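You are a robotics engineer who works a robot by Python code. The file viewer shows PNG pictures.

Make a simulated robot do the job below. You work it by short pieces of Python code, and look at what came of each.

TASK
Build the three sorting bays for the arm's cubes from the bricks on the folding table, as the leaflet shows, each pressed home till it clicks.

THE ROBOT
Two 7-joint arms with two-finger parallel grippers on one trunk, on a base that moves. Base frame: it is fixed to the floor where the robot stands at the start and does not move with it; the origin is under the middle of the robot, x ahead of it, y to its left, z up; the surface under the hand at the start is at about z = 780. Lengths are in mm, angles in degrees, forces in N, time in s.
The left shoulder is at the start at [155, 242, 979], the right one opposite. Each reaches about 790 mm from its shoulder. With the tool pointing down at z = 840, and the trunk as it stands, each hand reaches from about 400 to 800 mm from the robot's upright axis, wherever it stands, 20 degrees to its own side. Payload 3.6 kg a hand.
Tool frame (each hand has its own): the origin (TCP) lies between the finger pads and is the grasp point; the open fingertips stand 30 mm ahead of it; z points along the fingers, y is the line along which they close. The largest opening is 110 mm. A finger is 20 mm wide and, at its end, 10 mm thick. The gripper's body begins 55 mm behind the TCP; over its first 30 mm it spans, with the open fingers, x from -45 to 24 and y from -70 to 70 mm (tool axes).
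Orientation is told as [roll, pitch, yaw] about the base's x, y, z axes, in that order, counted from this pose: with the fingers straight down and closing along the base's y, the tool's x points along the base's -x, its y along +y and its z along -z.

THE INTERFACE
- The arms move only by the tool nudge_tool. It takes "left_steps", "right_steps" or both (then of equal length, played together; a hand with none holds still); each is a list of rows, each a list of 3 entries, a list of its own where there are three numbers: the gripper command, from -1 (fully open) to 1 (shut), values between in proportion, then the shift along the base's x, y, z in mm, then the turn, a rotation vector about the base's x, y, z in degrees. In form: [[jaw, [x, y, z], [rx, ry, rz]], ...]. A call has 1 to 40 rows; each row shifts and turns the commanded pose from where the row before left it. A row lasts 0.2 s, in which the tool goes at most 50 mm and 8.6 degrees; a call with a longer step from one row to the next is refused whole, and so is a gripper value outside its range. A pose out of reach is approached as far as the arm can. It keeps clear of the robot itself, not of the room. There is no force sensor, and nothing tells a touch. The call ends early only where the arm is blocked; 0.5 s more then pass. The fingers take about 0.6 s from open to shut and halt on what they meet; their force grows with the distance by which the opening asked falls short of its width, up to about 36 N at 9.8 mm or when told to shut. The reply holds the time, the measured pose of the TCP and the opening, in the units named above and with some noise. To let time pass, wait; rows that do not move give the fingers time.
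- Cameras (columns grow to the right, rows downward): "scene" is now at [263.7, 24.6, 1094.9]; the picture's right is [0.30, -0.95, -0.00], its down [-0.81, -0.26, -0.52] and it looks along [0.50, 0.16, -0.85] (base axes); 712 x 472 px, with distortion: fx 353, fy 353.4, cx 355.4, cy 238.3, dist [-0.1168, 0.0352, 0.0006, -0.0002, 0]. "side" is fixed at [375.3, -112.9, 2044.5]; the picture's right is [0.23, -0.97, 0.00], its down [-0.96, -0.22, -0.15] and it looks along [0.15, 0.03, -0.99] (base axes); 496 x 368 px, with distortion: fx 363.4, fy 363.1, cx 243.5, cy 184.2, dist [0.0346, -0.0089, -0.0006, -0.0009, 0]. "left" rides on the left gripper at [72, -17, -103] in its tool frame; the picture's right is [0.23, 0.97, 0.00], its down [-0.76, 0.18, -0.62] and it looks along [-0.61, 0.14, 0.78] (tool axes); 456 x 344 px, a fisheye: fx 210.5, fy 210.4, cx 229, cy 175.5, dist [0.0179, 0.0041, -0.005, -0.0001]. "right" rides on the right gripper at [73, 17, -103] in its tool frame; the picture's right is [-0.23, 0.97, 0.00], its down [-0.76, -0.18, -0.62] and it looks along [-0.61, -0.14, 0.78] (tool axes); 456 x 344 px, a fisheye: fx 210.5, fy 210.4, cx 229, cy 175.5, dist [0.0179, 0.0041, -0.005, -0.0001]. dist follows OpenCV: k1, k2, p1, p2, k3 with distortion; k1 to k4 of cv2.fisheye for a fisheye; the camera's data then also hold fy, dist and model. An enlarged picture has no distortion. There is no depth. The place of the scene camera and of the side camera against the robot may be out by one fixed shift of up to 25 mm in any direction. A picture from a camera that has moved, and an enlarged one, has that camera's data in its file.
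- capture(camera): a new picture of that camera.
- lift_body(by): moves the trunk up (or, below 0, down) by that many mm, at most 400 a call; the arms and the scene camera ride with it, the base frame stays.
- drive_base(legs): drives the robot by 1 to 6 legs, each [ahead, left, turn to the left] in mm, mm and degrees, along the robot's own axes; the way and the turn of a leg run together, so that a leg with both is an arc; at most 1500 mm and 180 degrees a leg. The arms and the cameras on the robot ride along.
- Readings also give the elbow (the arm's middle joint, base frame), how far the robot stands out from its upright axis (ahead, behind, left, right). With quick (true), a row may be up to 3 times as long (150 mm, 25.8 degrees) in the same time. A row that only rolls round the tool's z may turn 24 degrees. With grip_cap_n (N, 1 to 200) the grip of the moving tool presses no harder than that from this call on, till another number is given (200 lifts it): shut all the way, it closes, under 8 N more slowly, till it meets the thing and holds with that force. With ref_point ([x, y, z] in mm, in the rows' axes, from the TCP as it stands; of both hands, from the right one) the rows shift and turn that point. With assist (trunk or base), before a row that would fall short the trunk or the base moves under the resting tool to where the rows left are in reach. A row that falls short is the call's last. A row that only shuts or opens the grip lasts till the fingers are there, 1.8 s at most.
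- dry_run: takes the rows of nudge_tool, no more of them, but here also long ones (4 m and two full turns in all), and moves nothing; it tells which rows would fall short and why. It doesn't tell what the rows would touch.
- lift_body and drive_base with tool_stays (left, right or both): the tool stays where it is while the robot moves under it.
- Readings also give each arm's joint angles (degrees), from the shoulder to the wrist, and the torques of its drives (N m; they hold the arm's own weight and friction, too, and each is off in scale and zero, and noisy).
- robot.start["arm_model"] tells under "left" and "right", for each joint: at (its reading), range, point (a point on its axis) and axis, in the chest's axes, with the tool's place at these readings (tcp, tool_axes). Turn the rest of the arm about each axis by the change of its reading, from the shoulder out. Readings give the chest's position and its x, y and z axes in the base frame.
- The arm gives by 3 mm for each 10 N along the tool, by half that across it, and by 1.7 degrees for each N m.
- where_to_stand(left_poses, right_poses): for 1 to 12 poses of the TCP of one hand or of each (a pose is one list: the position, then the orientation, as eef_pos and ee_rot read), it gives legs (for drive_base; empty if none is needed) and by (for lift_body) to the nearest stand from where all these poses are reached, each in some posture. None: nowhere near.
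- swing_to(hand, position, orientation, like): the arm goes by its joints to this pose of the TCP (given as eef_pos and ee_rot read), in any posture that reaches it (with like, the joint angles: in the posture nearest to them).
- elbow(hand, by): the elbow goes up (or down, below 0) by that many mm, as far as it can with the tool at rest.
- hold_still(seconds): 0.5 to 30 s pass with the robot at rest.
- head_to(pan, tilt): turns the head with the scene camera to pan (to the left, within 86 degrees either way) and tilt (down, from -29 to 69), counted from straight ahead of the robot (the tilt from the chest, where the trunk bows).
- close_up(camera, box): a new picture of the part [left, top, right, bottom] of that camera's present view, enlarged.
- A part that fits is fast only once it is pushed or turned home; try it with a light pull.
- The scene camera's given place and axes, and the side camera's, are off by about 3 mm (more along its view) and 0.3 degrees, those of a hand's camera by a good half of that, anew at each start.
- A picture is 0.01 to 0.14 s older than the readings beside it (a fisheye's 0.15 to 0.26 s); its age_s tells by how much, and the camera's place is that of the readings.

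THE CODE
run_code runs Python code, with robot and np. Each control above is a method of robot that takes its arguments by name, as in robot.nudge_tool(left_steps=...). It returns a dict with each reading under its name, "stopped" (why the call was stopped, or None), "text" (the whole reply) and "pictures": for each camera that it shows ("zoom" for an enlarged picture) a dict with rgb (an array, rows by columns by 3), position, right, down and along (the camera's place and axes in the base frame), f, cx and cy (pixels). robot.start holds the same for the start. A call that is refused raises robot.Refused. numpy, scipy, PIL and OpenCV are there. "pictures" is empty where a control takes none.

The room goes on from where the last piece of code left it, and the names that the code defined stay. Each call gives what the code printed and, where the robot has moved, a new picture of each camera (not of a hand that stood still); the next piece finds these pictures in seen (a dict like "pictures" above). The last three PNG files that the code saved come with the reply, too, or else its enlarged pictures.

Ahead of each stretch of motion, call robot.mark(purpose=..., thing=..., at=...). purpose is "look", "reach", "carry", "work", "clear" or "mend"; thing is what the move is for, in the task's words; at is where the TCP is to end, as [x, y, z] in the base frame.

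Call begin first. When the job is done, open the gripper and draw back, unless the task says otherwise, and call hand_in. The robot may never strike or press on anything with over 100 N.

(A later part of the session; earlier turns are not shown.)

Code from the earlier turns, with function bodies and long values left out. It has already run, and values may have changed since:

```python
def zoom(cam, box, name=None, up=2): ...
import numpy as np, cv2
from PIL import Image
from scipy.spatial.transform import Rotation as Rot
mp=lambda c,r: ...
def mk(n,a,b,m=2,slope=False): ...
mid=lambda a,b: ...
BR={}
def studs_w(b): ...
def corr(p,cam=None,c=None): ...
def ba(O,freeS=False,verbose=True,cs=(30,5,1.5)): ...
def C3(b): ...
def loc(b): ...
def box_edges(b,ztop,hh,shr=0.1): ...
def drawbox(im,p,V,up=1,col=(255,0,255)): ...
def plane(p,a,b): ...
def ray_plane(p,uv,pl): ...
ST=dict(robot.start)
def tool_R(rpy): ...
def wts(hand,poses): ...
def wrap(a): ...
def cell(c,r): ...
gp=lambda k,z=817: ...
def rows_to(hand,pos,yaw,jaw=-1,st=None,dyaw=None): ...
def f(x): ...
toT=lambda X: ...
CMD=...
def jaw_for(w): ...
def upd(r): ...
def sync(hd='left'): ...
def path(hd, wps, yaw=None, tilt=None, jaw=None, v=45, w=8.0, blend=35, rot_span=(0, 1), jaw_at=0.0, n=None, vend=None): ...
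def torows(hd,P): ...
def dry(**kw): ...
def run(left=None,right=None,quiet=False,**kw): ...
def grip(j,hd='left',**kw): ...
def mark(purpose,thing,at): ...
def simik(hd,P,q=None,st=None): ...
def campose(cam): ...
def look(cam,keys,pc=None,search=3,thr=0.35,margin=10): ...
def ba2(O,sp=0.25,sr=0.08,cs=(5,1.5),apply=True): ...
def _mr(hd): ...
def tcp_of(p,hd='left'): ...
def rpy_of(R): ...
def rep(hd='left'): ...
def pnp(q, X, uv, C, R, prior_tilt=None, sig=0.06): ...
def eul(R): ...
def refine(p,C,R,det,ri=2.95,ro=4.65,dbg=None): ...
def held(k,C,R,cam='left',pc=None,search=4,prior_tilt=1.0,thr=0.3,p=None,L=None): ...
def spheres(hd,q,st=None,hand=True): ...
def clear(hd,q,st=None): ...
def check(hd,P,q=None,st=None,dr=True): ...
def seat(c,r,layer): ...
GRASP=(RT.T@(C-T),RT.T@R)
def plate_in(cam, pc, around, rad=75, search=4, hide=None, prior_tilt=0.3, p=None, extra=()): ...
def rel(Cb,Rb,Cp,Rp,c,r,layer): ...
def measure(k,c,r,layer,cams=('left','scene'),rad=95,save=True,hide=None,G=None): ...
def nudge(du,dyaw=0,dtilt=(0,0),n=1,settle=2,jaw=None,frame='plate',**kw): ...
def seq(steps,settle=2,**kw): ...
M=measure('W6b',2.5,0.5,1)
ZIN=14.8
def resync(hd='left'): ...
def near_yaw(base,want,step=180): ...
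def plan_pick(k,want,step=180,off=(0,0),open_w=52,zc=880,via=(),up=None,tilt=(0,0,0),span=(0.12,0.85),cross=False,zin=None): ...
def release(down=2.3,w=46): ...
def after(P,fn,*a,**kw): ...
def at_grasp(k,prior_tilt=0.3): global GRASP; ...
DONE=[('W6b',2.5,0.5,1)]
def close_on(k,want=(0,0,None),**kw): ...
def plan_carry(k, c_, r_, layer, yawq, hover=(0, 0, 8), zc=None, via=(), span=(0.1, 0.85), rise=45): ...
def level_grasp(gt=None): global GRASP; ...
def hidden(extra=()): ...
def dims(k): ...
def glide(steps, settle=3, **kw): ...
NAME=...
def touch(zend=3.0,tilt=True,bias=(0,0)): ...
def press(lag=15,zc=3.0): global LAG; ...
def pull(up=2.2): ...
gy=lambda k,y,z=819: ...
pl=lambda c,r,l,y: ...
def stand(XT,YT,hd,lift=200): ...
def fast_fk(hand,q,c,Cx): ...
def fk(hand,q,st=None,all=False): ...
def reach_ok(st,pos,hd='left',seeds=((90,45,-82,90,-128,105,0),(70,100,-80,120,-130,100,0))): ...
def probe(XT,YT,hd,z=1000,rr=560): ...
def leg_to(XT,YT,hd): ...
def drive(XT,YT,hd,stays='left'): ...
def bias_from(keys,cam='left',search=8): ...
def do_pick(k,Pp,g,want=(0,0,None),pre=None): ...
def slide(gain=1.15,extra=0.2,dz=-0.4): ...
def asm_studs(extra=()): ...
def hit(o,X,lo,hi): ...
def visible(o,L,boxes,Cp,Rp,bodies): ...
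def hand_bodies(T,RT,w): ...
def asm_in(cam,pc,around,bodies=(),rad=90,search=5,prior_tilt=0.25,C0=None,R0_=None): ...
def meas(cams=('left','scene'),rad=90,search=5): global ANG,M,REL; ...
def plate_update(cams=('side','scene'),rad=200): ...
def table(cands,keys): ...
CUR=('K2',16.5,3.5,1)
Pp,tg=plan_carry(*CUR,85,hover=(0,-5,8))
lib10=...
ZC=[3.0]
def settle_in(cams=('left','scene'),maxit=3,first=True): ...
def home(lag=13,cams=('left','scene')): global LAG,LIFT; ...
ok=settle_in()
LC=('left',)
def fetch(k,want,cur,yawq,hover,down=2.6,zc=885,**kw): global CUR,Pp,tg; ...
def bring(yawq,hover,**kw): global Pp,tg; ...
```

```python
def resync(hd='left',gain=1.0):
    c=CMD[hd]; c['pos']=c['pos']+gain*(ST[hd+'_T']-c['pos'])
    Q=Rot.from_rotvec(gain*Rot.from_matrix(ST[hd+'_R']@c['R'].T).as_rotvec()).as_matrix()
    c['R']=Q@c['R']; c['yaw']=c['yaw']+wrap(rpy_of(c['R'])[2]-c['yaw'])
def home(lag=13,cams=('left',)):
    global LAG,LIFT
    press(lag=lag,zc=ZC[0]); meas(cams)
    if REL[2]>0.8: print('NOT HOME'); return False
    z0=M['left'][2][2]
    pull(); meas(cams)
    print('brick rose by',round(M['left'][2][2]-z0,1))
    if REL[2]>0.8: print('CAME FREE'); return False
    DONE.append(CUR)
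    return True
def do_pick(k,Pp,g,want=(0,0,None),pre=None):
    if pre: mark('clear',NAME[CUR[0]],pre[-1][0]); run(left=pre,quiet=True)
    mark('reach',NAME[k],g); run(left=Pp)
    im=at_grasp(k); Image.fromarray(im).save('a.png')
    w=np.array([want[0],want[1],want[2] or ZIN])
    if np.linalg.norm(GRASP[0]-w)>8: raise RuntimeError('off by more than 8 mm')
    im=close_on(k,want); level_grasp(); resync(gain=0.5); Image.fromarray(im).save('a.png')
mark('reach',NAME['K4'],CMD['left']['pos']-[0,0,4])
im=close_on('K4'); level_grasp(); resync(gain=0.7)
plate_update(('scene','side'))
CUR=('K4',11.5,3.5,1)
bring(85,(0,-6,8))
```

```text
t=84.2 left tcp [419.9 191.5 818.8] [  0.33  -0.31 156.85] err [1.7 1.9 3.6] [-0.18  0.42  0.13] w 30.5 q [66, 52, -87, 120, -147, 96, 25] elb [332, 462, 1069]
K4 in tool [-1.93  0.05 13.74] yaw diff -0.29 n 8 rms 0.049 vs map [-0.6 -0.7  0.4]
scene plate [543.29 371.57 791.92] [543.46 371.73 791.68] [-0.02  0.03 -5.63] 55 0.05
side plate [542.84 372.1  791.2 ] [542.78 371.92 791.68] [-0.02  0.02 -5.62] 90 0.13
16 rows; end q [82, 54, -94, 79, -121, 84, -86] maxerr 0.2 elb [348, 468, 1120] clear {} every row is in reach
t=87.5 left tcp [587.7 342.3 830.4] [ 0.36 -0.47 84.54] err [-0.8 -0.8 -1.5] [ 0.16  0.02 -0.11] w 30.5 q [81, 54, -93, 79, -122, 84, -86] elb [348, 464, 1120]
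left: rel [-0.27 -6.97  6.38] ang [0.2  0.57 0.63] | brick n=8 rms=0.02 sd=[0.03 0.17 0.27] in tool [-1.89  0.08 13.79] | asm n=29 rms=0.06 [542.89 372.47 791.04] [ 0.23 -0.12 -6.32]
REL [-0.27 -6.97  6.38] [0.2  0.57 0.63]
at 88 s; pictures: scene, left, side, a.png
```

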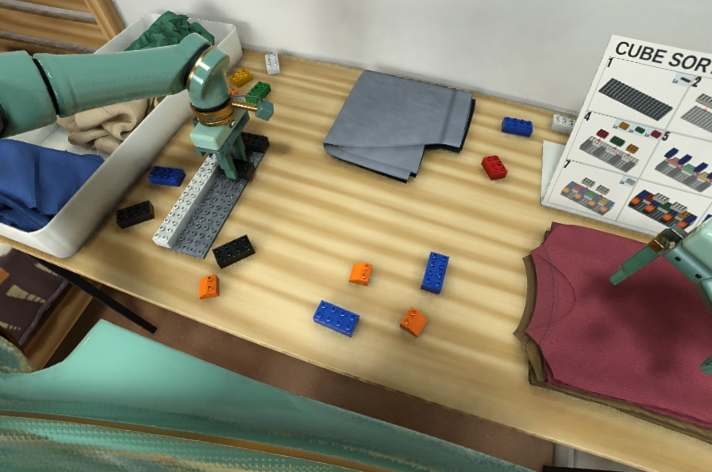

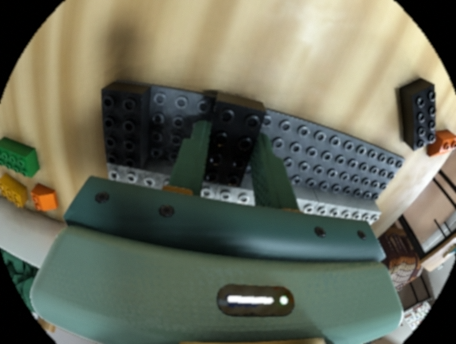

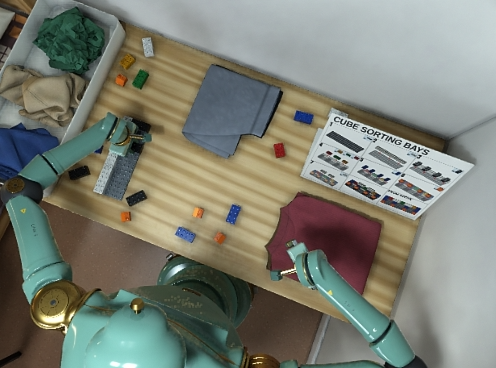

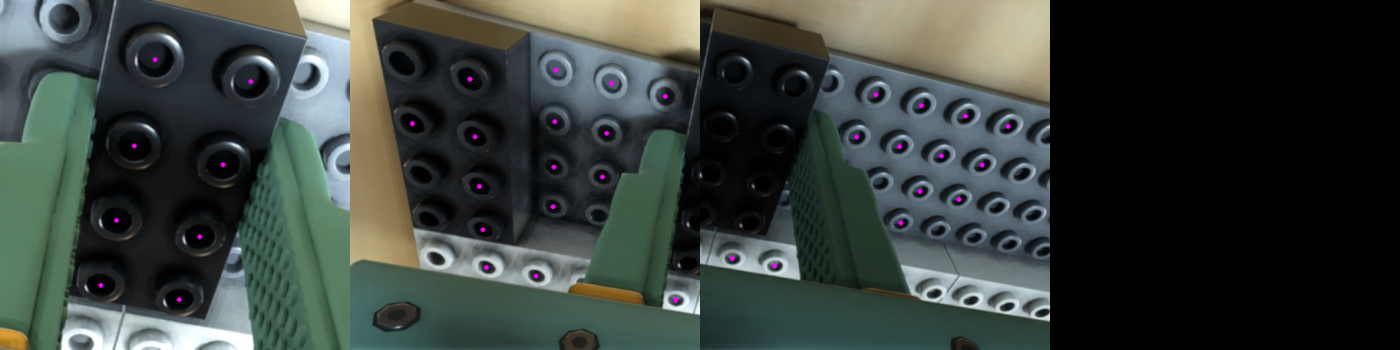

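```python
def finish(lag=13,**kw):
    if not settle_in(LC,**kw): raise RuntimeError('not entered')
    if not home(lag=lag): raise RuntimeError('not home')
finish()
```

```text
t=89.0 left tcp [588.4 349.3 826.5] [-0.19  0.13 84.17] err [-0.7 -0.9 -2. ] [-0.23  0.08  0.14] w 30.5 q [80, 55, -93, 78, -121, 83, -87] elb [344, 472, 1119]
left: rel [-0.12  0.21  3.73] ang [-0.19  0.01 -0.21] | brick n=8 rms=0.02 sd=[0.03 0.16 0.27] in tool [-1.89  0.08 13.78] | asm n=30 rms=0.07 [542.56 371.73 789.66] [ 0.04 -0.13 -5.85]
REL [-0.12  0.21  3.73] [-0.19  0.01 -0.21]
t=90.5 left tcp [589.8 349.3 823.2] [-0.21 -0.3  84.39] err [ 0.7 -0.9 10.7] [0.19 0.02 0.36] w 30.5 q [80, 54, -93, 78, -121, 82, -87] elb [345, 468, 1114]
[4.86, 0.49, 0.5, -0.1, -0.21, -0.47, 0.0]
left: rel [-0.1   0.03  0.03] ang [ 0.24 -0.19 -0.03] | brick n=8 rms=0.02 sd=[0.03 0.16 0.27] in tool [-1.84  0.08 13.72] | asm n=31 rms=0.07 [543.91 372.02 790.39] [ 0.28  0.05 -5.79]
REL [-0.1   0.03  0.03] [ 0.24 -0.19 -0.03]
t=91.8 left tcp [589.4 349.9 827. ] [-0.23  0.12 84.1 ] err [ 0.3 -0.3 -0.8] [-0.23  0.04  0.07] w 30.5 q [80, 55, -93, 78, -121, 83, -88] elb [345, 470, 1116]
left: rel [-0.09  0.06 -0.03] ang [ 0.23 -0.15 -0.02] | brick n=8 rms=0.02 sd=[0.03 0.16 0.27] in tool [-1.85  0.07 13.75] | asm n=31 rms=0.06 [543.65 372.6  794.01] [-0.13 -0.01 -6.09]
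REL [-0.09  0.06 -0.03] [ 0.23 -0.15 -0.02]
brick rose by 3.7
at 92 s; pictures: scene, left, side, a.png
```

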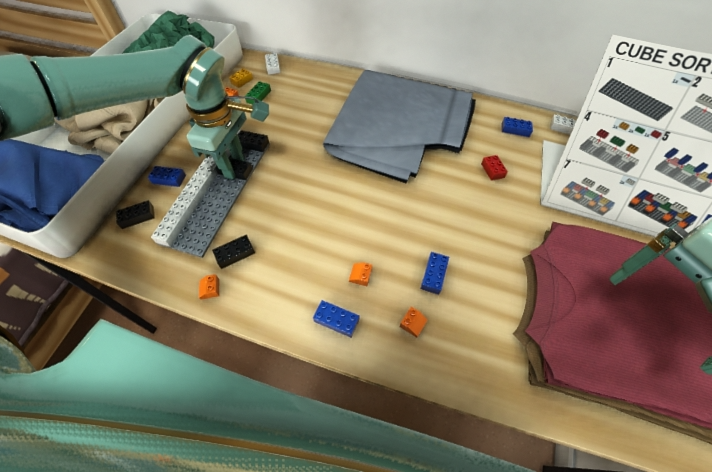

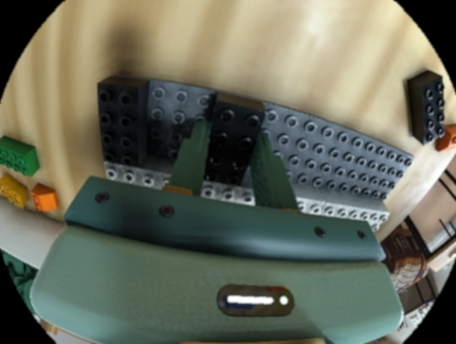

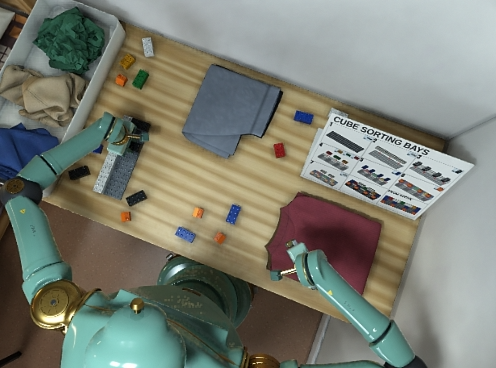

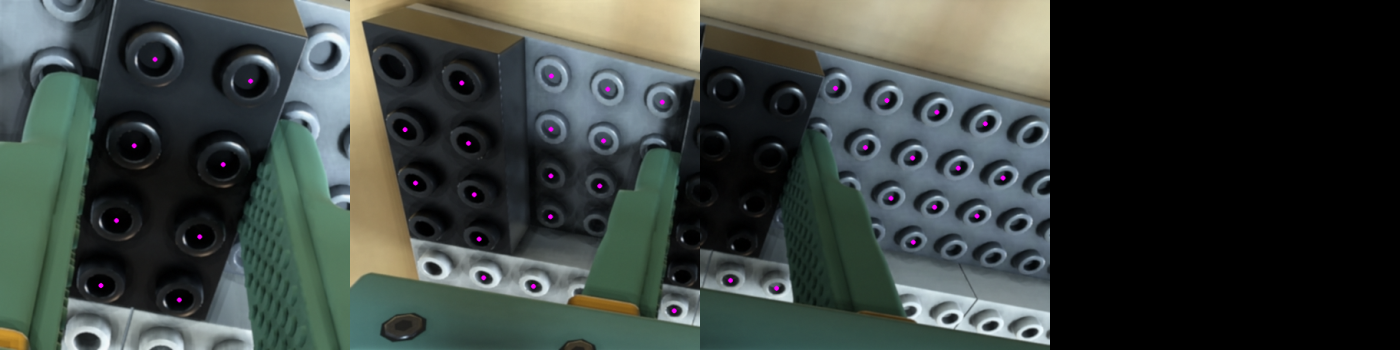

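```python
def home(lag=13,cams=('left',)):
    global LAG,RISE
    press(lag=lag,zc=ZC[0]); meas(cams)
    if REL[2]>0.8: print('NOT HOME'); return False
    z0=M['left'][2][2]
    pull(up=1.8); meas(cams)
    RISE=M['left'][2][2]-z0; print('brick rose by',round(RISE,1))
    if REL[2]>0.8: print('CAME FREE'); return False
    DONE.append(CUR)
    return True
def dn(): return float(np.clip(0.5*RISE+1.1,1.8,3.5))
RISE=3.7
fetch('K3',120,(5.5,3.5,1),85,(0,-5.5,8),down=dn())
finish()
```

```text
14 rows; end q [70, 69, -93, 122, -140, 85, -9] maxerr 0.1 elb [280, 521, 1114] clear {} every row is in reach
t=95.0 left tcp [416.5 286.2 818.3] [  0.04  -0.1  130.19] err [ 0.7 -1.  -1.1] [ 0.05  0.09 -0.09] w 52.0 q [68, 68, -91, 122, -141, 85, -9] elb [279, 521, 1111]
K3 in tool [-2.52  0.25 14.71] yaw diff -0.15 n 8 rms 0.027 vs map [-1.1  0.8 -1. ]
t=96.3 left tcp [416.5 287.5 819.4] [ -0.01  -0.1  130.19] err [ 2.5 -1.4 -0.1] [ 0.08  0.06 -0.1 ] w 30.3 q [68, 69, -91, 122, -140, 85, -9] elb [277, 522, 1111]
K3 in tool [-1.8   0.1  15.45] yaw diff -0.15 n 8 rms 0.027 vs map [-0.6  1.7 -0.7]
scene plate [544.68 372.47 791.54] [544.58 372.37 791.68] [-0.02 -0.07 -5.99] 42 0.11
side plate [544.2  372.69 790.97] [544.1  372.41 791.68] [ 0.02 -0.08 -5.97] 74 0.14
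12 rows; end q [77, 69, -94, 104, -127, 82, -75] maxerr 0.2 elb [284, 522, 1132] clear {} every row is in reach
t=98.8 left tcp [492.9 351.1 830.1] [ 0.47 -0.05 84.28] err [-1.1 -3.1 -3.5] [0.   0.49 0.12] w 30.3 q [77, 69, -95, 104, -127, 81, -74] elb [284, 521, 1133]
left: rel [-1.15 -7.83  4.53] ang [0.05 0.41 0.26] | brick n=8 rms=0.03 sd=[0.03 0.16 0.28] in tool [-1.65  0.04 15.24] | asm n=24 rms=0.07 [544.25 371.39 791.19] [ 0.18  0.03 -6.03]
REL [-1.15 -7.83  4.53] [0.05 0.41 0.26]
t=100.3 left tcp [494.7 363.1 830.2] [ 0.05 -0.17 84.38] err [-1.   1.2 -1.9] [0.17 0.45 0.48] w 30.3 q [77, 70, -94, 103, -126, 81, -75] elb [282, 522, 1138]
left: rel [0.59 0.12 4.25] ang [0.13 0.02 0.77] | brick n=8 rms=0.03 sd=[0.03 0.16 0.28] in tool [-1.66  0.04 15.25] | asm n=34 rms=0.06 [543.74 375.39 791.6 ] [ 0.26  0.   -6.45]
REL [0.59 0.12 4.25] [0.13 0.02 0.77]
t=101.6 left tcp [494.1 362.3 829.8] [ 0.01  0.22 83.17] err [-0.7  0.5 -2. ] [-0.21  0.46  0.04] w 30.3 q [77, 70, -94, 103, -126, 80, -76] elb [280, 526, 1132]
left: rel [-0.73  0.35  4.19] ang [-0.29 -0.06 -0.17] | brick n=8 rms=0.03 sd=[0.03 0.16 0.28] in tool [-1.68  0.04 15.27] | asm n=31 rms=0.06 [544.44 373.92 791.2 ] [ 0.35  0.06 -6.71]
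REL [-0.73  0.35  4.19] [-0.29 -0.06 -0.17]
t=102.9 left tcp [494.7 360.9 829.4] [ 0.01  0.34 83.21] err [-1.  -0.3 -2.1] [-0.34  0.47 -0.1 ] w 30.3 q [77, 70, -94, 103, -126, 80, -76] elb [281, 524, 1137]
left: rel [ 0.97 -0.24  4.22] ang [-0.31 -0.09 -0.2 ] | brick n=8 rms=0.03 sd=[0.03 0.16 0.28] in tool [-1.69  0.04 15.29] | asm n=30 rms=0.07 [543.42 373.25 790.66] [ 0.23  0.06 -6.65]
REL [ 0.97 -0.24  4.22] [-0.31 -0.09 -0.2 ]
t=104.2 left tcp [494.6 360.8 829.2] [ 0.01  0.26 83.75] err [ 0.1 -0.8 -2. ] [-0.26  0.47  0.24] w 30.3 q [77, 70, -94, 103, -126, 80, -76] elb [282, 524, 1134]
left: rel [0.01 0.27 3.75] ang [-0.34 -0.07  0.15] | brick n=8 rms=0.03 sd=[0.03 0.16 0.28] in tool [-1.68  0.04 15.27] | asm n=30 rms=0.06 [544.21 372.82 791.02] [ 0.33  0.02 -6.45]
REL [0.01 0.27 3.75] [-0.34 -0.07  0.15]
t=105.7 left tcp [495.4 361.4 824.9] [-0.22 -0.12 83.65] err [ 1.  -0.3  8.8] [0.09 0.19 0.14] w 30.3 q [76, 69, -94, 102, -126, 80, -76] elb [284, 523, 1131]
[3.29, 0.52, 0.83, 0.14, 0.15, -0.48, -0.07]
left: rel [-0.04  0.08 -0.05] ang [ 0.05 -0.13  0.06] | brick n=8 rms=0.03 sd=[0.03 0.16 0.28] in tool [-1.68  0.04 15.25] | asm n=31 rms=0.06 [545.21 373.6  790.61] [ 0.32 -0.03 -6.47]
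REL [-0.04  0.08 -0.05] [ 0.05 -0.13  0.06]
t=107.0 left tcp [494.  361.6 828.7] [ 0.16  0.13 83.57] err [-0.5 -0.  -2.2] [-0.12  0.59  0.07] w 30.3 q [77, 70, -94, 103, -126, 80, -76] elb [281, 524, 1136]
left: rel [-0.05  0.1  -0.06] ang [-0.02 -0.09  0.07] | brick n=8 rms=0.03 sd=[0.03 0.16 0.28] in tool [-1.69  0.04 15.28] | asm n=32 rms=0.06 [543.57 373.66 794.03] [ 0.16  0.32 -6.55]
REL [-0.05  0.1  -0.06] [-0.02 -0.09  0.07]
brick rose by 3.8
at 107 s; pictures: scene, left, side, a.png
```

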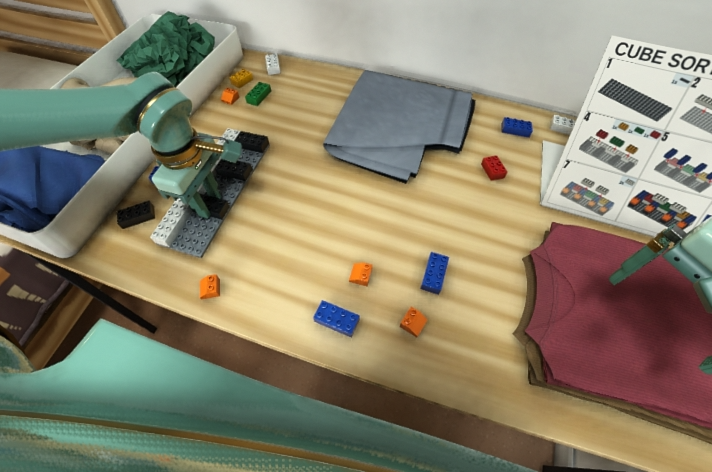

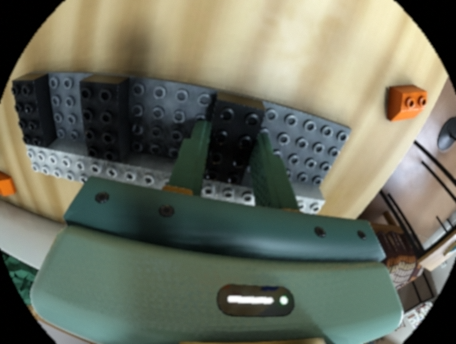

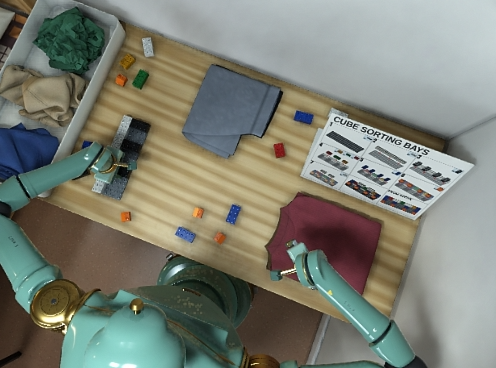

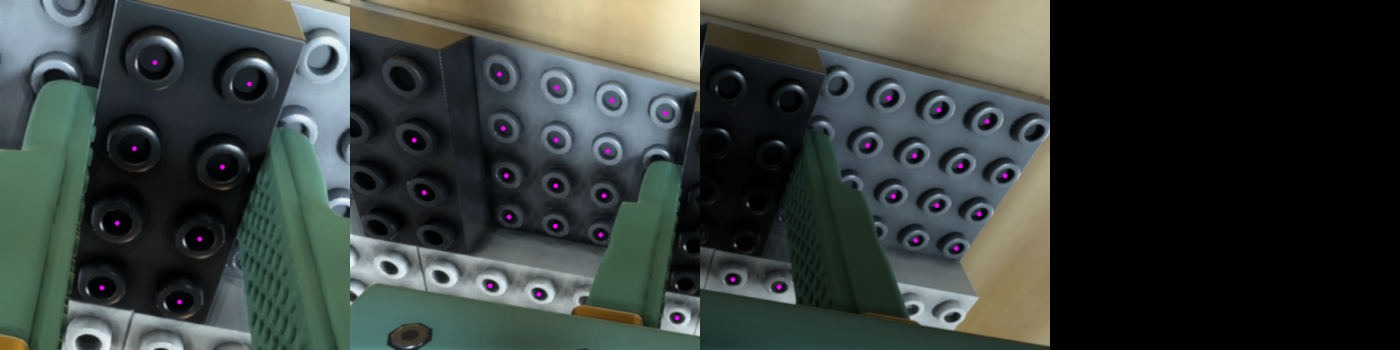

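```python
def settle_in(cams=('left',),maxit=4,first=True,zend=2.0):
    if first: touch(zend=zend); ZC[0]=zend; meas(cams)
    for i in range(maxit+1):
        lat=np.linalg.norm(REL[:2])
        if REL[2]<4.75 and (lat<0.33 or (REL[2]<3.85 and lat<0.55)): return True
        if i==maxit or lat>4: break
        dz=-0.4 if REL[2]<4.75 else -(REL[2]-3.0)
        slide(gain=1.1,extra=0.15,dz=dz) if lat>=0.33 else glide([(0,0,dz)])
        ZC[0]=max(ZC[0]-0.2,1.5); meas(cams)
    return False
def fetch(k,want,cur,yawq,hover,down=None,zc=885,want_in=(0,0,None),**kw):
    global CUR,Pp,tg
    Pr=release(down=down or dn())
    Pp,g=after(Pr,plan_pick,k,want,zc=zc,**kw)
    check('left',Pr+Pp,dr=False); t=dry(left=Pr+Pp)
    if 'every row' not in t: raise RuntimeError(t)
    do_pick(k,Pp,g,pre=Pr,want=want_in)
    plate_update(('scene','side'))
    CUR=(k,)+tuple(cur)
    if hover is not None: bring(yawq,hover)
BR['PL'].update(yaw=-6.4)
fetch('K1',120,(0.5,3.5,1),85,(0,-5.5,9),zin=16.8)
finish(lag=14)
```

```text
13 rows; end q [74, 85, -96, 95, -115, 70, -57] maxerr 0.2 elb [212, 558, 1159] clear {'tray': 8, 'clothes': 5} 
t=110.0 left tcp [455.  504.2 815.9] [  0.32   0.19 123.42] err [-0.6 -1.1 -5.6] [-0.33  0.16  0.05] w 52.5 q [71, 85, -93, 95, -115, 70, -57] elb [212, 557, 1156]
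K1 in tool [-0.07 -1.46 14.29] yaw diff -0.36 n 8 rms 0.036 vs map [ 0.5 -0.3 -3.1]
t=110.7 left tcp [455.2 504.8 819.4] [  0.4    0.09 123.44] err [-1.5 -1.4 -2.5] [-0.29  0.28  0.07] w 30.3 q [71, 85, -93, 95, -114, 70, -58] elb [212, 557, 1156]
K1 in tool [ 0.43  0.15 14.73] yaw diff 0.75 n 8 rms 0.039 vs map [-0.3 -1.   0.1]
scene plate [544.09 373.67 791.56] [544.   373.6  791.68] [-0.   -0.02 -6.36] 100 0.07
side plate [543.53 373.86 791.34] [543.48 373.73 791.68] [ 0.03 -0.12 -6.37] 98 0.13
12 rows; end q [71, 81, -94, 120, -132, 79, -69] maxerr 0.2 elb [229, 551, 1148] clear {'tray': 17, 'clothes': 5} every row is in reach
t=113.2 left tcp [412.9 365.7 833.5] [ 0.68  0.05 83.36] err [-1.3 -1.1 -0.4] [0.07 0.27 0.48] w 30.3 q [79, 81, -101, 121, -131, 78, -68] elb [230, 548, 1152]
left: rel [-1.39 -6.26  8.61] ang [-0.07  0.27  0.35] | brick n=8 rms=0.02 sd=[0.03 0.16 0.27] in tool [ 0.52  0.14 14.58] | asm n=17 rms=0.07 [543.54 373.48 791.19] [ 0.5   0.07 -6.26]
REL [-1.39 -6.26  8.61] [-0.07  0.27  0.35]
t=114.7 left tcp [415.3 373.6 829.6] [ 0.41  0.05 82.79] err [-0.8  0.8  2.3] [-0.    0.28  0.25] w 30.3 q [79, 81, -101, 119, -130, 77, -69] elb [231, 550, 1152]
left: rel [1.07 0.47 4.19] ang [ 0.03  0.04 -0.02] | brick n=8 rms=0.03 sd=[0.03 0.16 0.27] in tool [ 0.55  0.14 14.55] | asm n=18 rms=0.09 [542.85 374.41 791.58] [ 0.38  0.07 -6.47]
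REL [1.07 0.47 4.19] [ 0.03  0.04 -0.02]
t=116.0 left tcp [415.6 373.1 829. ] [ 0.16  0.   82.74] err [0.9 0.6 2.1] [0.02 0.03 0.18] w 30.6 q [79, 82, -101, 120, -131, 76, -69] elb [232, 552, 1150]
left: rel [0.99 0.49 4.31] ang [-0.07 -0.24 -0.07] | brick n=8 rms=0.03 sd=[0.03 0.16 0.27] in tool [ 0.56  0.12 14.53] | asm n=18 rms=0.07 [543.31 373.86 790.93] [ 0.55  0.11 -6.48]
REL [0.99 0.49 4.31] [-0.07 -0.24 -0.07]
t=117.3 left tcp [414.2 373.3 827.5] [-0.01 -0.02 82.73] err [0.8 1.3 1. ] [ 0.02 -0.14  0.1 ] w 30.6 q [78, 82, -102, 120, -131, 76, -69] elb [227, 551, 1151]
left: rel [-0.13 -0.    3.41] ang [ 0.09 -0.25  0.03] | brick n=8 rms=0.03 sd=[0.03 0.16 0.27] in tool [ 0.56  0.12 14.51] | asm n=18 rms=0.06 [543.2  374.03 790.64] [ 0.38 -0.06 -6.62]
REL [-0.13 -0.    3.41] [ 0.09 -0.25  0.03]
t=118.8 left tcp [415.1 372.8 825.3] [-0.07 -0.25 82.88] err [ 1.7  0.8 14.4] [ 0.24 -0.24  0.25] w 30.6 q [78, 81, -101, 119, -131, 76, -68] elb [233, 550, 1149]
[0.77, -1.16, -0.07, 0.26, 0.24, -1.43, -0.03]
left: rel [-0.08  0.04  0.05] ang [-0.09 -0.22 -0.03] | brick n=8 rms=0.03 sd=[0.03 0.16 0.27] in tool [ 0.5   0.12 14.48] | asm n=18 rms=0.07 [544.05 373.82 791.8 ] [ 0.53 -0.04 -6.53]
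REL [-0.08  0.04  0.05] [-0.09 -0.22 -0.03]
t=120.1 left tcp [414.4 371.4 826.8] [ 0.34 -0.   82.74] err [ 1.  -0.5  0.1] [0.04 0.2  0.1 ] w 30.6 q [78, 81, -101, 120, -131, 76, -68] elb [230, 554, 1148]
left: rel [-0.08  0.01  0.06] ang [-0.01 -0.24  0.01] | brick n=8 rms=0.03 sd=[0.03 0.16 0.28] in tool [ 0.51  0.09 14.44] | asm n=18 rms=0.07 [543.1  371.94 792.21] [ 0.2   0.42 -6.71]
REL [-0.08  0.01  0.06] [-0.01 -0.24  0.01]
brick rose by 1.6
at 120 s; pictures: scene, left, side, a.png
```

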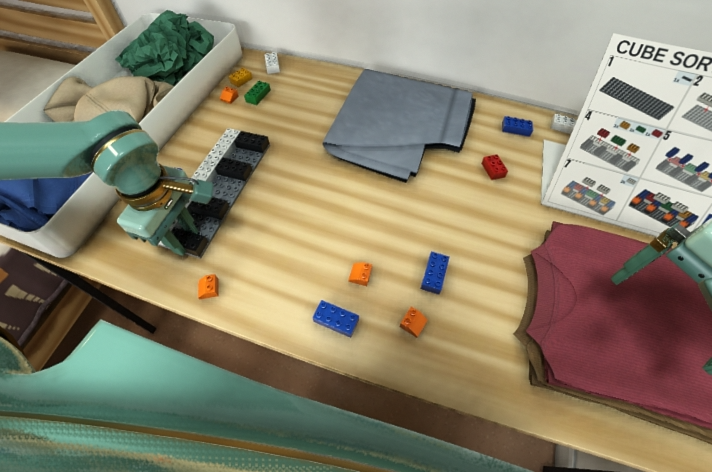

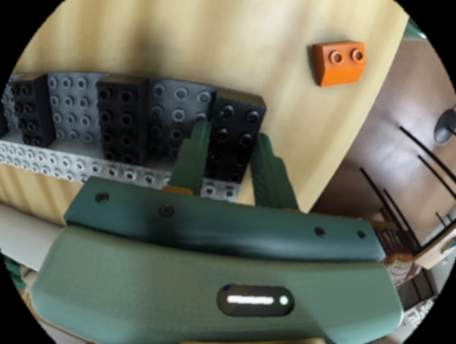

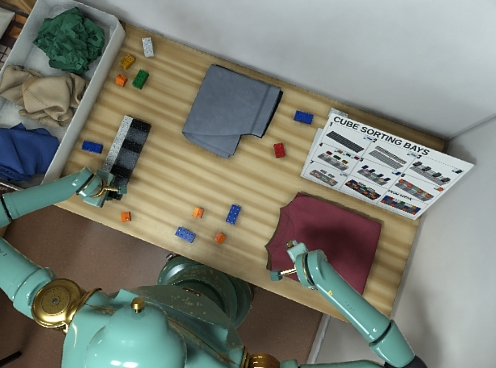

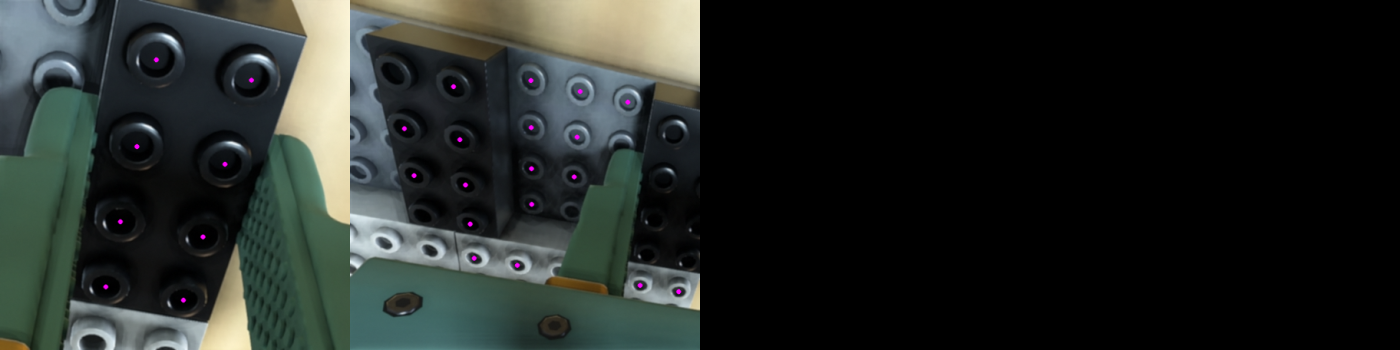

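```python
def sim_at(st,waypts,q=None,label=''):
    # waypts: (pos,yaw) list, straight moves from the first
    q=np.array(ST['left_joint angles'] if q is None else q,float); P=[]
    for (a,ya),(b,yb) in zip(waypts[:-1],waypts[1:]):
        n=int(max(np.linalg.norm(np.array(b)-a)/40,abs(yb-ya)/8))+1
        for t in np.arange(1,n+1)/n: P.append((np.array(a)+(np.array(b)-a)*t,tool_R([0,0,ya+(yb-ya)*t])))
    a,ya=waypts[0]
    for i in range(4): q=simik('left',[(np.array(a),tool_R([0,0,ya]))],q,st)[-1][0]
    print(label,end=' '); return check('left',P,q,st,dr=False)
st=stand(65,45,-33); b=BR['R']
q=sim_at(st,[([540,220,895],150),([b['x'],b['y'],885],205),([b['x'],b['y'],819],205)],label='R pick')
q=sim_at(st,[([b['x'],b['y'],885],205),([*cell(3,.5),900],174),([*cell(3,.5),845],174)],q,label='R place')
```

```text
R pick 13 rows; end q [80, 11, -86, 36, -128, 90, 57] maxerr 0.1 elb [531, 64, 1085] clear {'jeans': 60, 'leaf': 23} 
R place 18 rows; end q [75, 127, -114, 126, -120, 55, 14] maxerr 0.2 elb [275, 507, 1237] clear {'leaf': 63}
at 120 s; pictures: none, as the robot has not moved
```

```python
def leave(to,yaw=None,w=52,up=None,down=None):
    Pr=release(down=down or dn()); p=CMD['left']['pos']
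    Pu=after(Pr,path,'left',[[p[0],p[1],up or to[2]],to],yaw=yaw,tilt=[0,0,0],jaw=jaw_for(w),jaw_at=0.3,blend=25,rot_span=(0.2,1))
    Pu+= [Pu[-1]]
    check('left',Pr+Pu,dr=False); t=dry(left=Pr+Pu)
    if 'every row' not in t: raise RuntimeError(t)
    mark('clear',NAME[CUR[0]],to); run(left=Pr+Pu)
leave([560,160,895],yaw=160)
plate_update(('scene','side'))
mark('reach',NAME['R'],[BR['R']['x'],BR['R']['y'],819])
r=drive(65,45,-33)
Pp,g=plan_pick('R',205,up=0,zc=885,span=(0,0.7))
check('left',Pp)
Image.fromarray(np.zeros((8,8,3),np.uint8)).save('a.png')
```

```text
17 rows; end q [83, 39, -85, 92, -135, 103, 9] maxerr 0.0 elb [396, 397, 1114] clear {} 
t=124.1 left tcp [561.1 160.2 895.8] [ -0.05  -0.07 160.06] err [1.1 0.2 0.8] [0.07 0.05 0.06] w 52.2 q [82, 39, -84, 93, -136, 105, 8] elb [398, 399, 1110]
scene plate [543.53 372.87 791.83] [543.64 372.98 791.68] [ 0.   -0.06 -6.71] 92 0.1
side plate [543.15 372.91 791.65] [543.14 372.9  791.68] [-0.02 -0.15 -6.73] 62 0.16
leg [ 50.1  28.2 -25.7]
base [73.4, 39.3, -33.3] T [67. 49.  0.] chest [120.4, 7.5, 1183.3] out [434.0, 315.0, 617.0, 586.0]
t=128.4 left tcp [559.3 160.5 894.9] [  0.01  -0.26 159.98] err [-0.7  0.5 -0.1] [ 0.08  0.25 -0.02] w 52.2 q [67, 85, -78, 130, -132, 92, 32] elb [482, 429, 1157]
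14 rows; end q [76, 11, -73, 39, -142, 96, 55] maxerr 0.1 elb [531, 69, 1069] clear {'jeans': 61, 'leaf': 23} every row is in reach
at 128 s; pictures: scene, right, left, side, a.png
```

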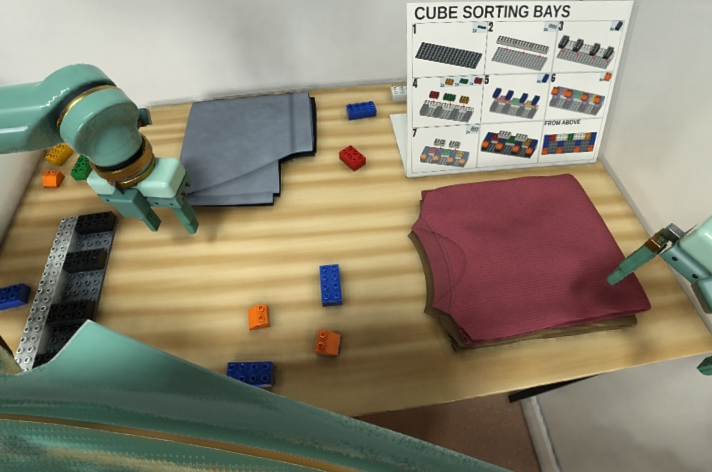

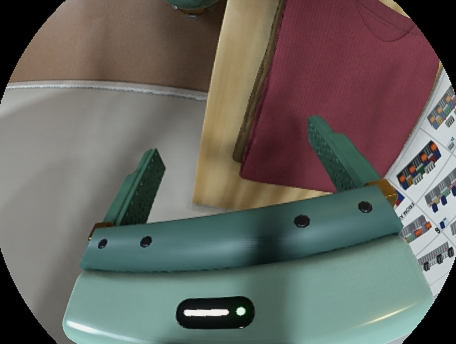

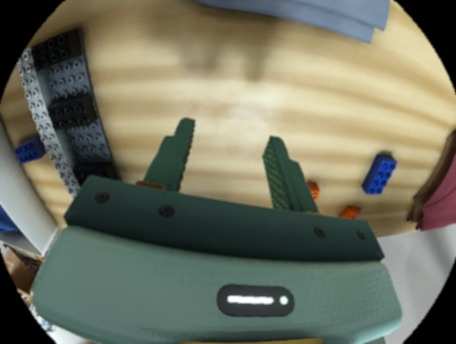

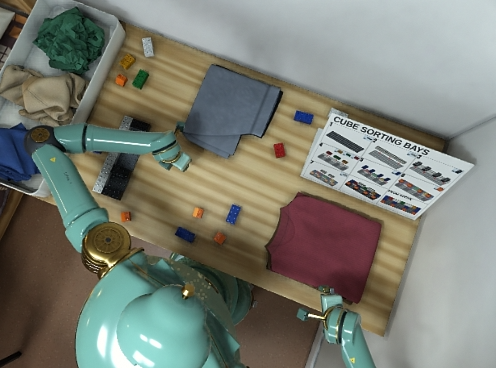

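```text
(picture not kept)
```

```python
zoom('scene',[405,68,560,125],'a.png'); zoom('scene',[405,115,610,175],'b.png'); zoom('scene',[505,65,625,170],'c.png')
```

```text
at 128 s; pictures: a.png, b.png, c.png
```

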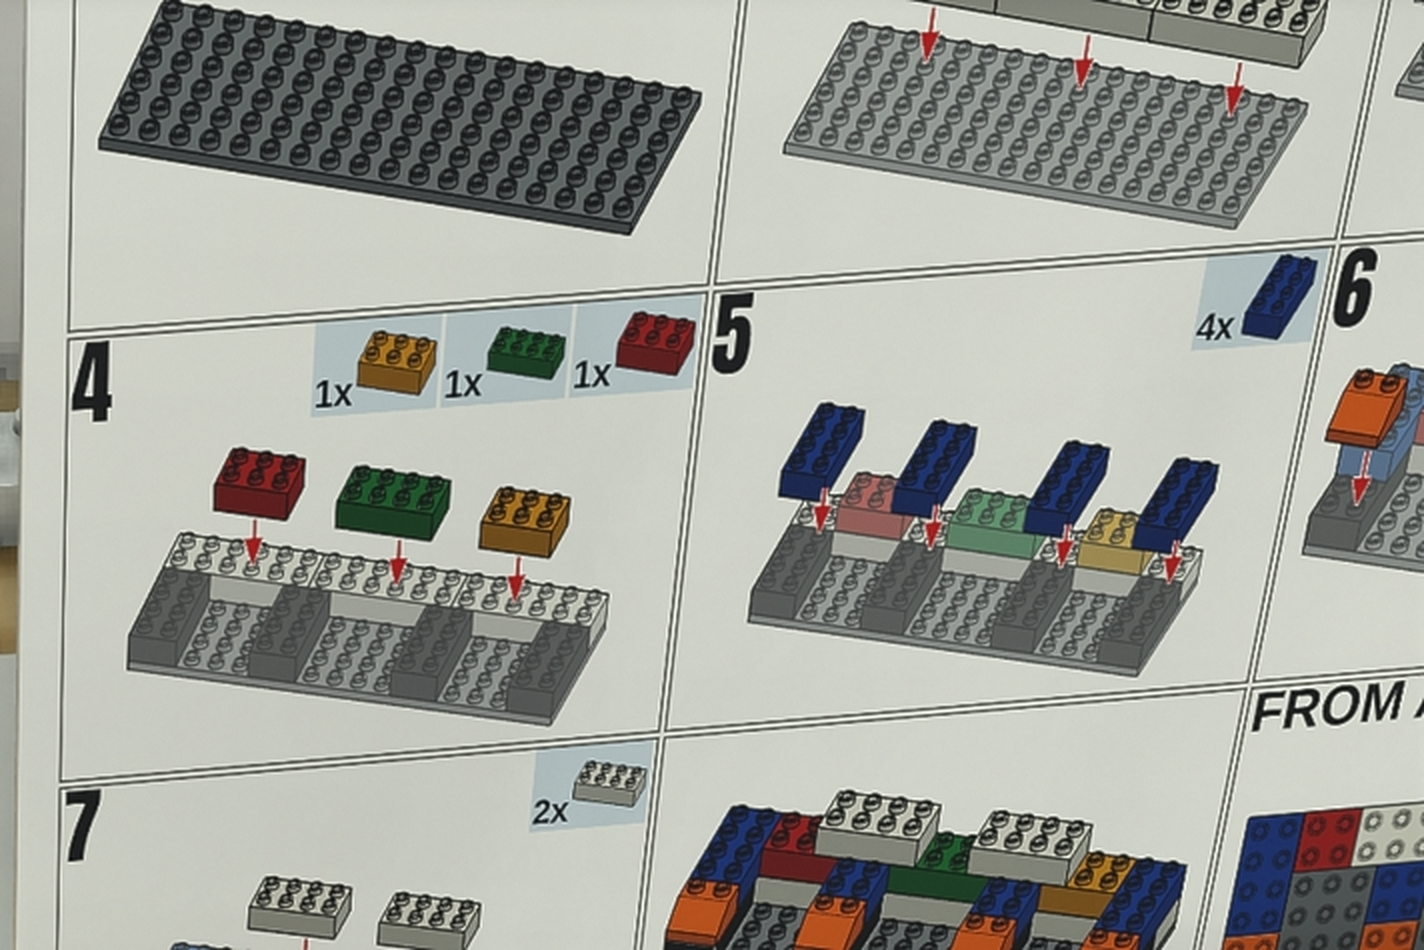

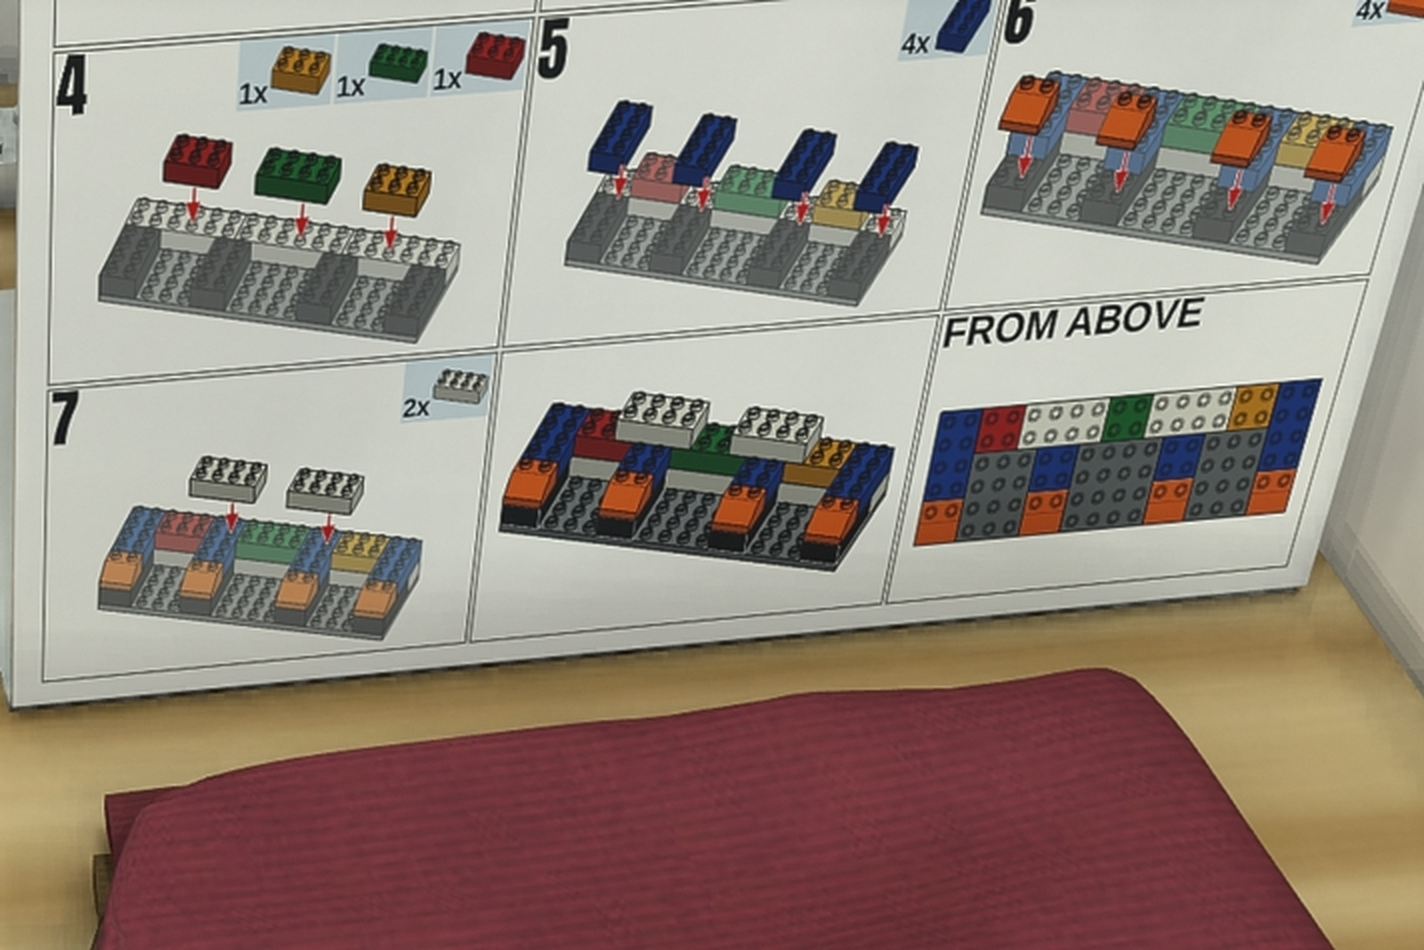

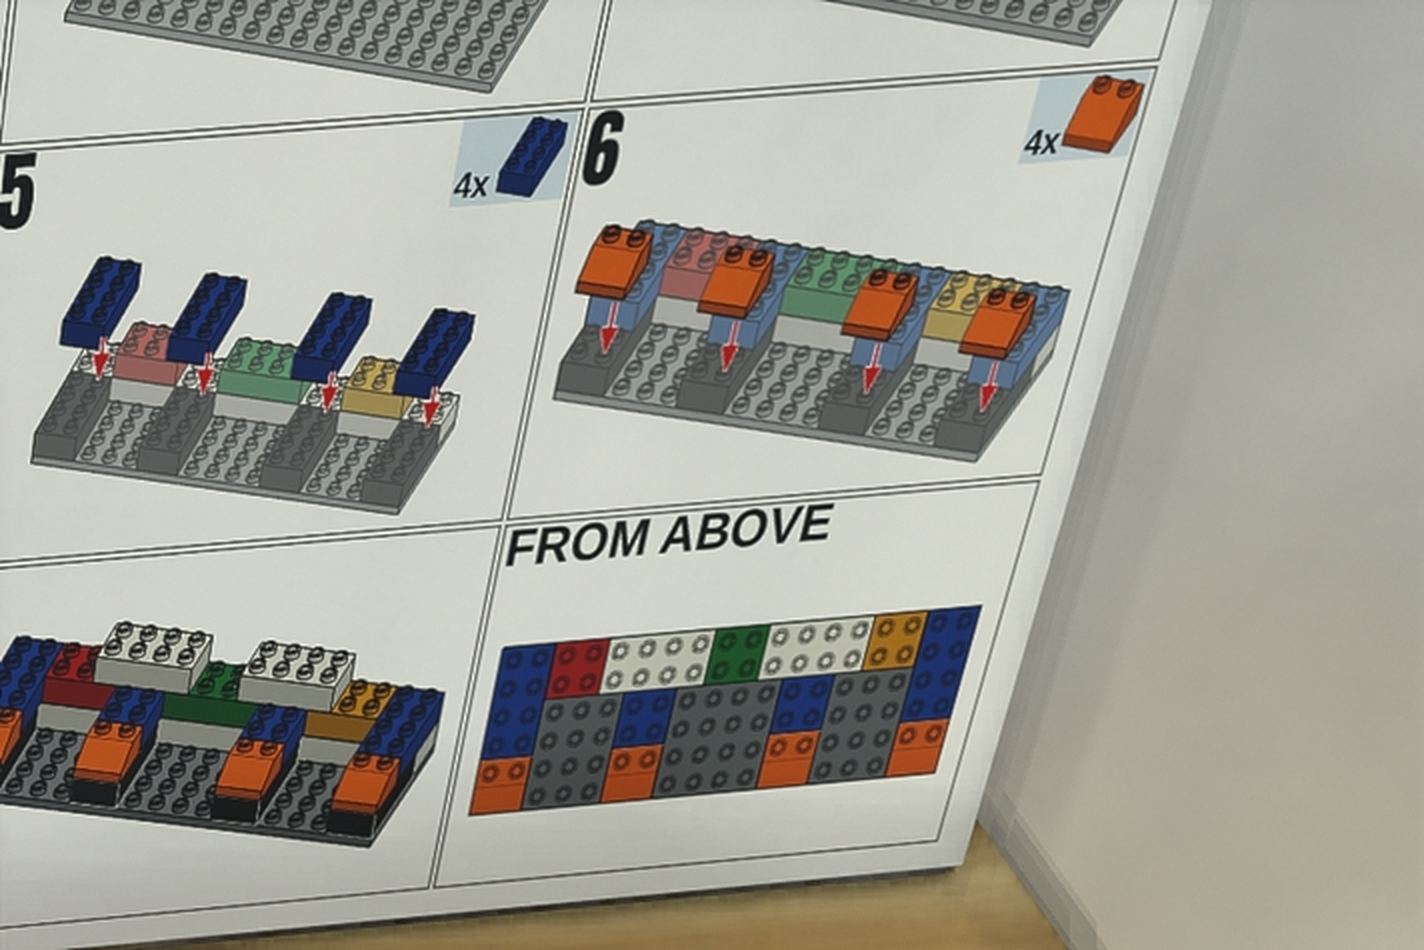

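```python
do_pick('R',Pp,g)
plate_update(('side','scene'))
CUR=('R',3,0.5,2); BIAS=np.array([0,0,0.])
bring(174,(0,0,9))
```

```text
t=131.4 left tcp [ 697.1 -161.2  823.7] [  -0.08   -0.02 -154.73] err [-1.8 -2.2  4.3] [0.06 0.05 0.16] w 52.2 q [76, 12, -74, 40, -142, 97, 56] elb [533, 71, 1070]
R in tool [ 0.19  0.03 19.67] yaw diff -0.35 n 6 rms 0.013 vs map [-1.6 -2.1 -0.6]
t=132.3 left tcp [ 698.7 -159.8  817. ] [  -0.13   -0.07 -154.72] err [-0.4 -0.8  2.5] [0.09 0.12 0.17] w 30.6 q [76, 11, -74, 39, -142, 96, 56] elb [534, 66, 1070]
R in tool [-1.26  0.15 13.78] yaw diff -0.31 n 6 rms 0.037 vs map [-1.3 -1.4 -1.4]
side plate [543.15 373.02 791.32] [543.1  372.88 791.68] [-0.01 -0.12 -6.72] 95 0.15
scene plate [544.12 371.48 791.61] [544.08 371.43 791.68] [ 0.03 -0.   -6.7 ] 52 0.06
22 rows; end q [57, 125, -106, 127, -114, 42, 21] maxerr 0.2 elb [314, 493, 1279] clear {'jeans': 68, 'leaf': 23} every row is in reach
t=136.7 left tcp [462.9 415.5 851.7] [ -0.01   0.01 173.59] err [ 2.1  0.6 -1.2] [-0.13 -0.06 -0.  ] w 30.6 q [59, 125, -106, 127, -114, 43, 20] elb [309, 494, 1275]
left: rel [2.68 2.38 9.42] ang [-0.18 -0.09  0.22] | brick n=6 rms=0.04 sd=[0.2  0.04 0.33] in tool [-1.19  0.07 13.62] | asm n=26 rms=0.09 [541.99 371.48 789.54] [ 0.34  0.34 -6.93]
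REL [2.68 2.38 9.42] [-0.18 -0.09  0.22]
at 137 s; pictures: scene, left, side, a.png
```

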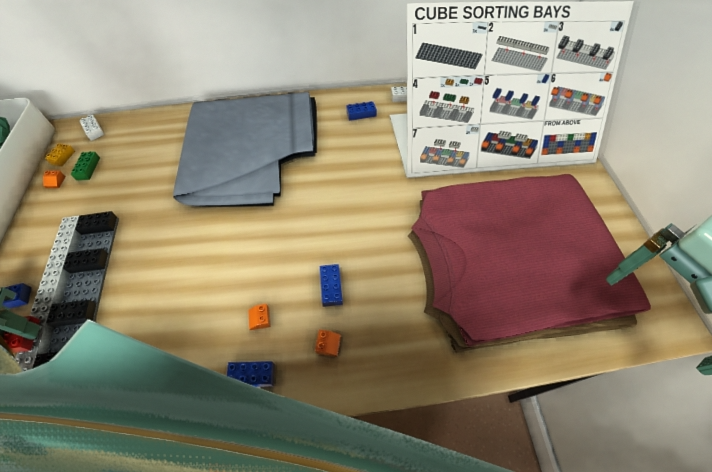

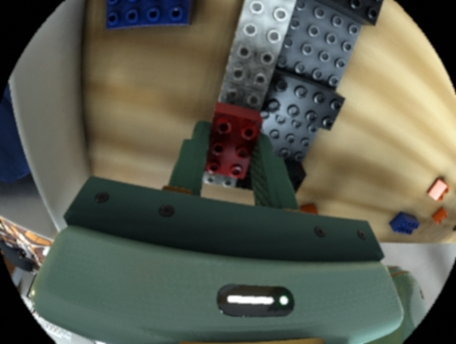

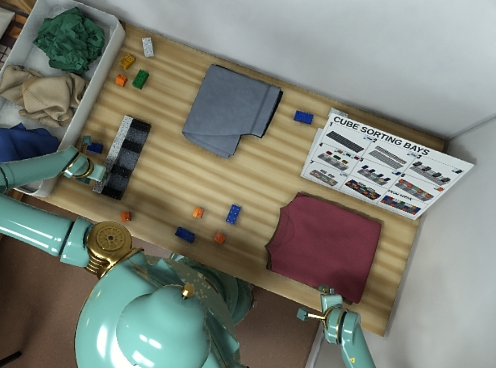

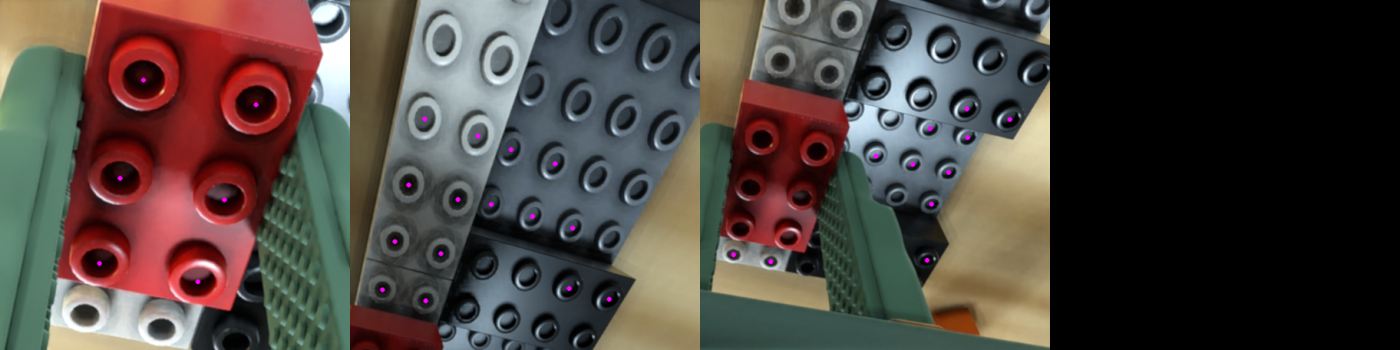

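```python
finish(lag=12)
```

```text
t=138.2 left tcp [459.2 413.  846.6] [ -0.11   0.14 173.06] err [1.3 0.2 1.2] [-0.23 -0.27 -0.32] w 30.6 q [59, 125, -108, 127, -116, 42, 22] elb [316, 495, 1275]
left: rel [-1.   -1.5   4.12] ang [ 0.03 -0.13 -0.31] | brick n=6 rms=0.04 sd=[0.2  0.03 0.33] in tool [-1.19  0.08 13.61] | asm n=28 rms=0.09 [542.51 372.25 789.93] [ 0.26  0.26 -6.92]
REL [-1.   -1.5   4.12] [ 0.03 -0.13 -0.31]
t=139.5 left tcp [462.1 414.3 847.2] [ -0.27  -0.02 173.55] err [ 2.8 -0.   2.2] [-0.05 -0.13 -0.13] w 30.6 q [59, 124, -108, 127, -116, 42, 22] elb [314, 494, 1276]
left: rel [-0.21 -0.03  2.98] ang [0.2  0.05 0.1 ] | brick n=6 rms=0.04 sd=[0.2  0.03 0.33] in tool [-1.2   0.09 13.62] | asm n=28 rms=0.10 [544.5  372.43 791.7 ] [ 0.27  0.26 -6.83]
REL [-0.21 -0.03  2.98] [0.2  0.05 0.1 ]
t=141.0 left tcp [460.  413.7 842.6] [ -0.01   0.17 173.46] err [ 0.8 -0.7 11.3] [-0.33 -0.29 -0.23] w 30.6 q [59, 124, -108, 126, -116, 41, 22] elb [318, 498, 1270]
[-3.86, 1.78, -1.94, 0.28, 0.04, 0.1, 0.03]
left: rel [-0.23  0.07 -0.15] ang [-0.12 -0.04  0.06] | brick n=6 rms=0.04 sd=[0.2  0.04 0.33] in tool [-1.17  0.06 13.55] | asm n=28 rms=0.11 [542.53 371.46 790.31] [ 0.17  0.24 -6.87]
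REL [-0.23  0.07 -0.15] [-0.12 -0.04  0.06]
t=142.3 left tcp [460.9 415.1 844.3] [ -0.23  -0.07 173.56] err [ 1.7  0.7 -0.7] [-0.09 -0.08 -0.13] w 30.6 q [58, 124, -108, 127, -116, 42, 23] elb [316, 494, 1275]
left: rel [-0.19  0.13 -0.1 ] ang [-0.2   0.01  0.05] | brick n=6 rms=0.04 sd=[0.2  0.04 0.33] in tool [-1.17  0.06 13.55] | asm n=28 rms=0.08 [543.26 373.26 791.55] [ 0.46  0.43 -6.76]
REL [-0.19  0.13 -0.1 ] [-0.2   0.01  0.05]
brick rose by 1.7
at 142 s; pictures: scene, left, side, a.png
```

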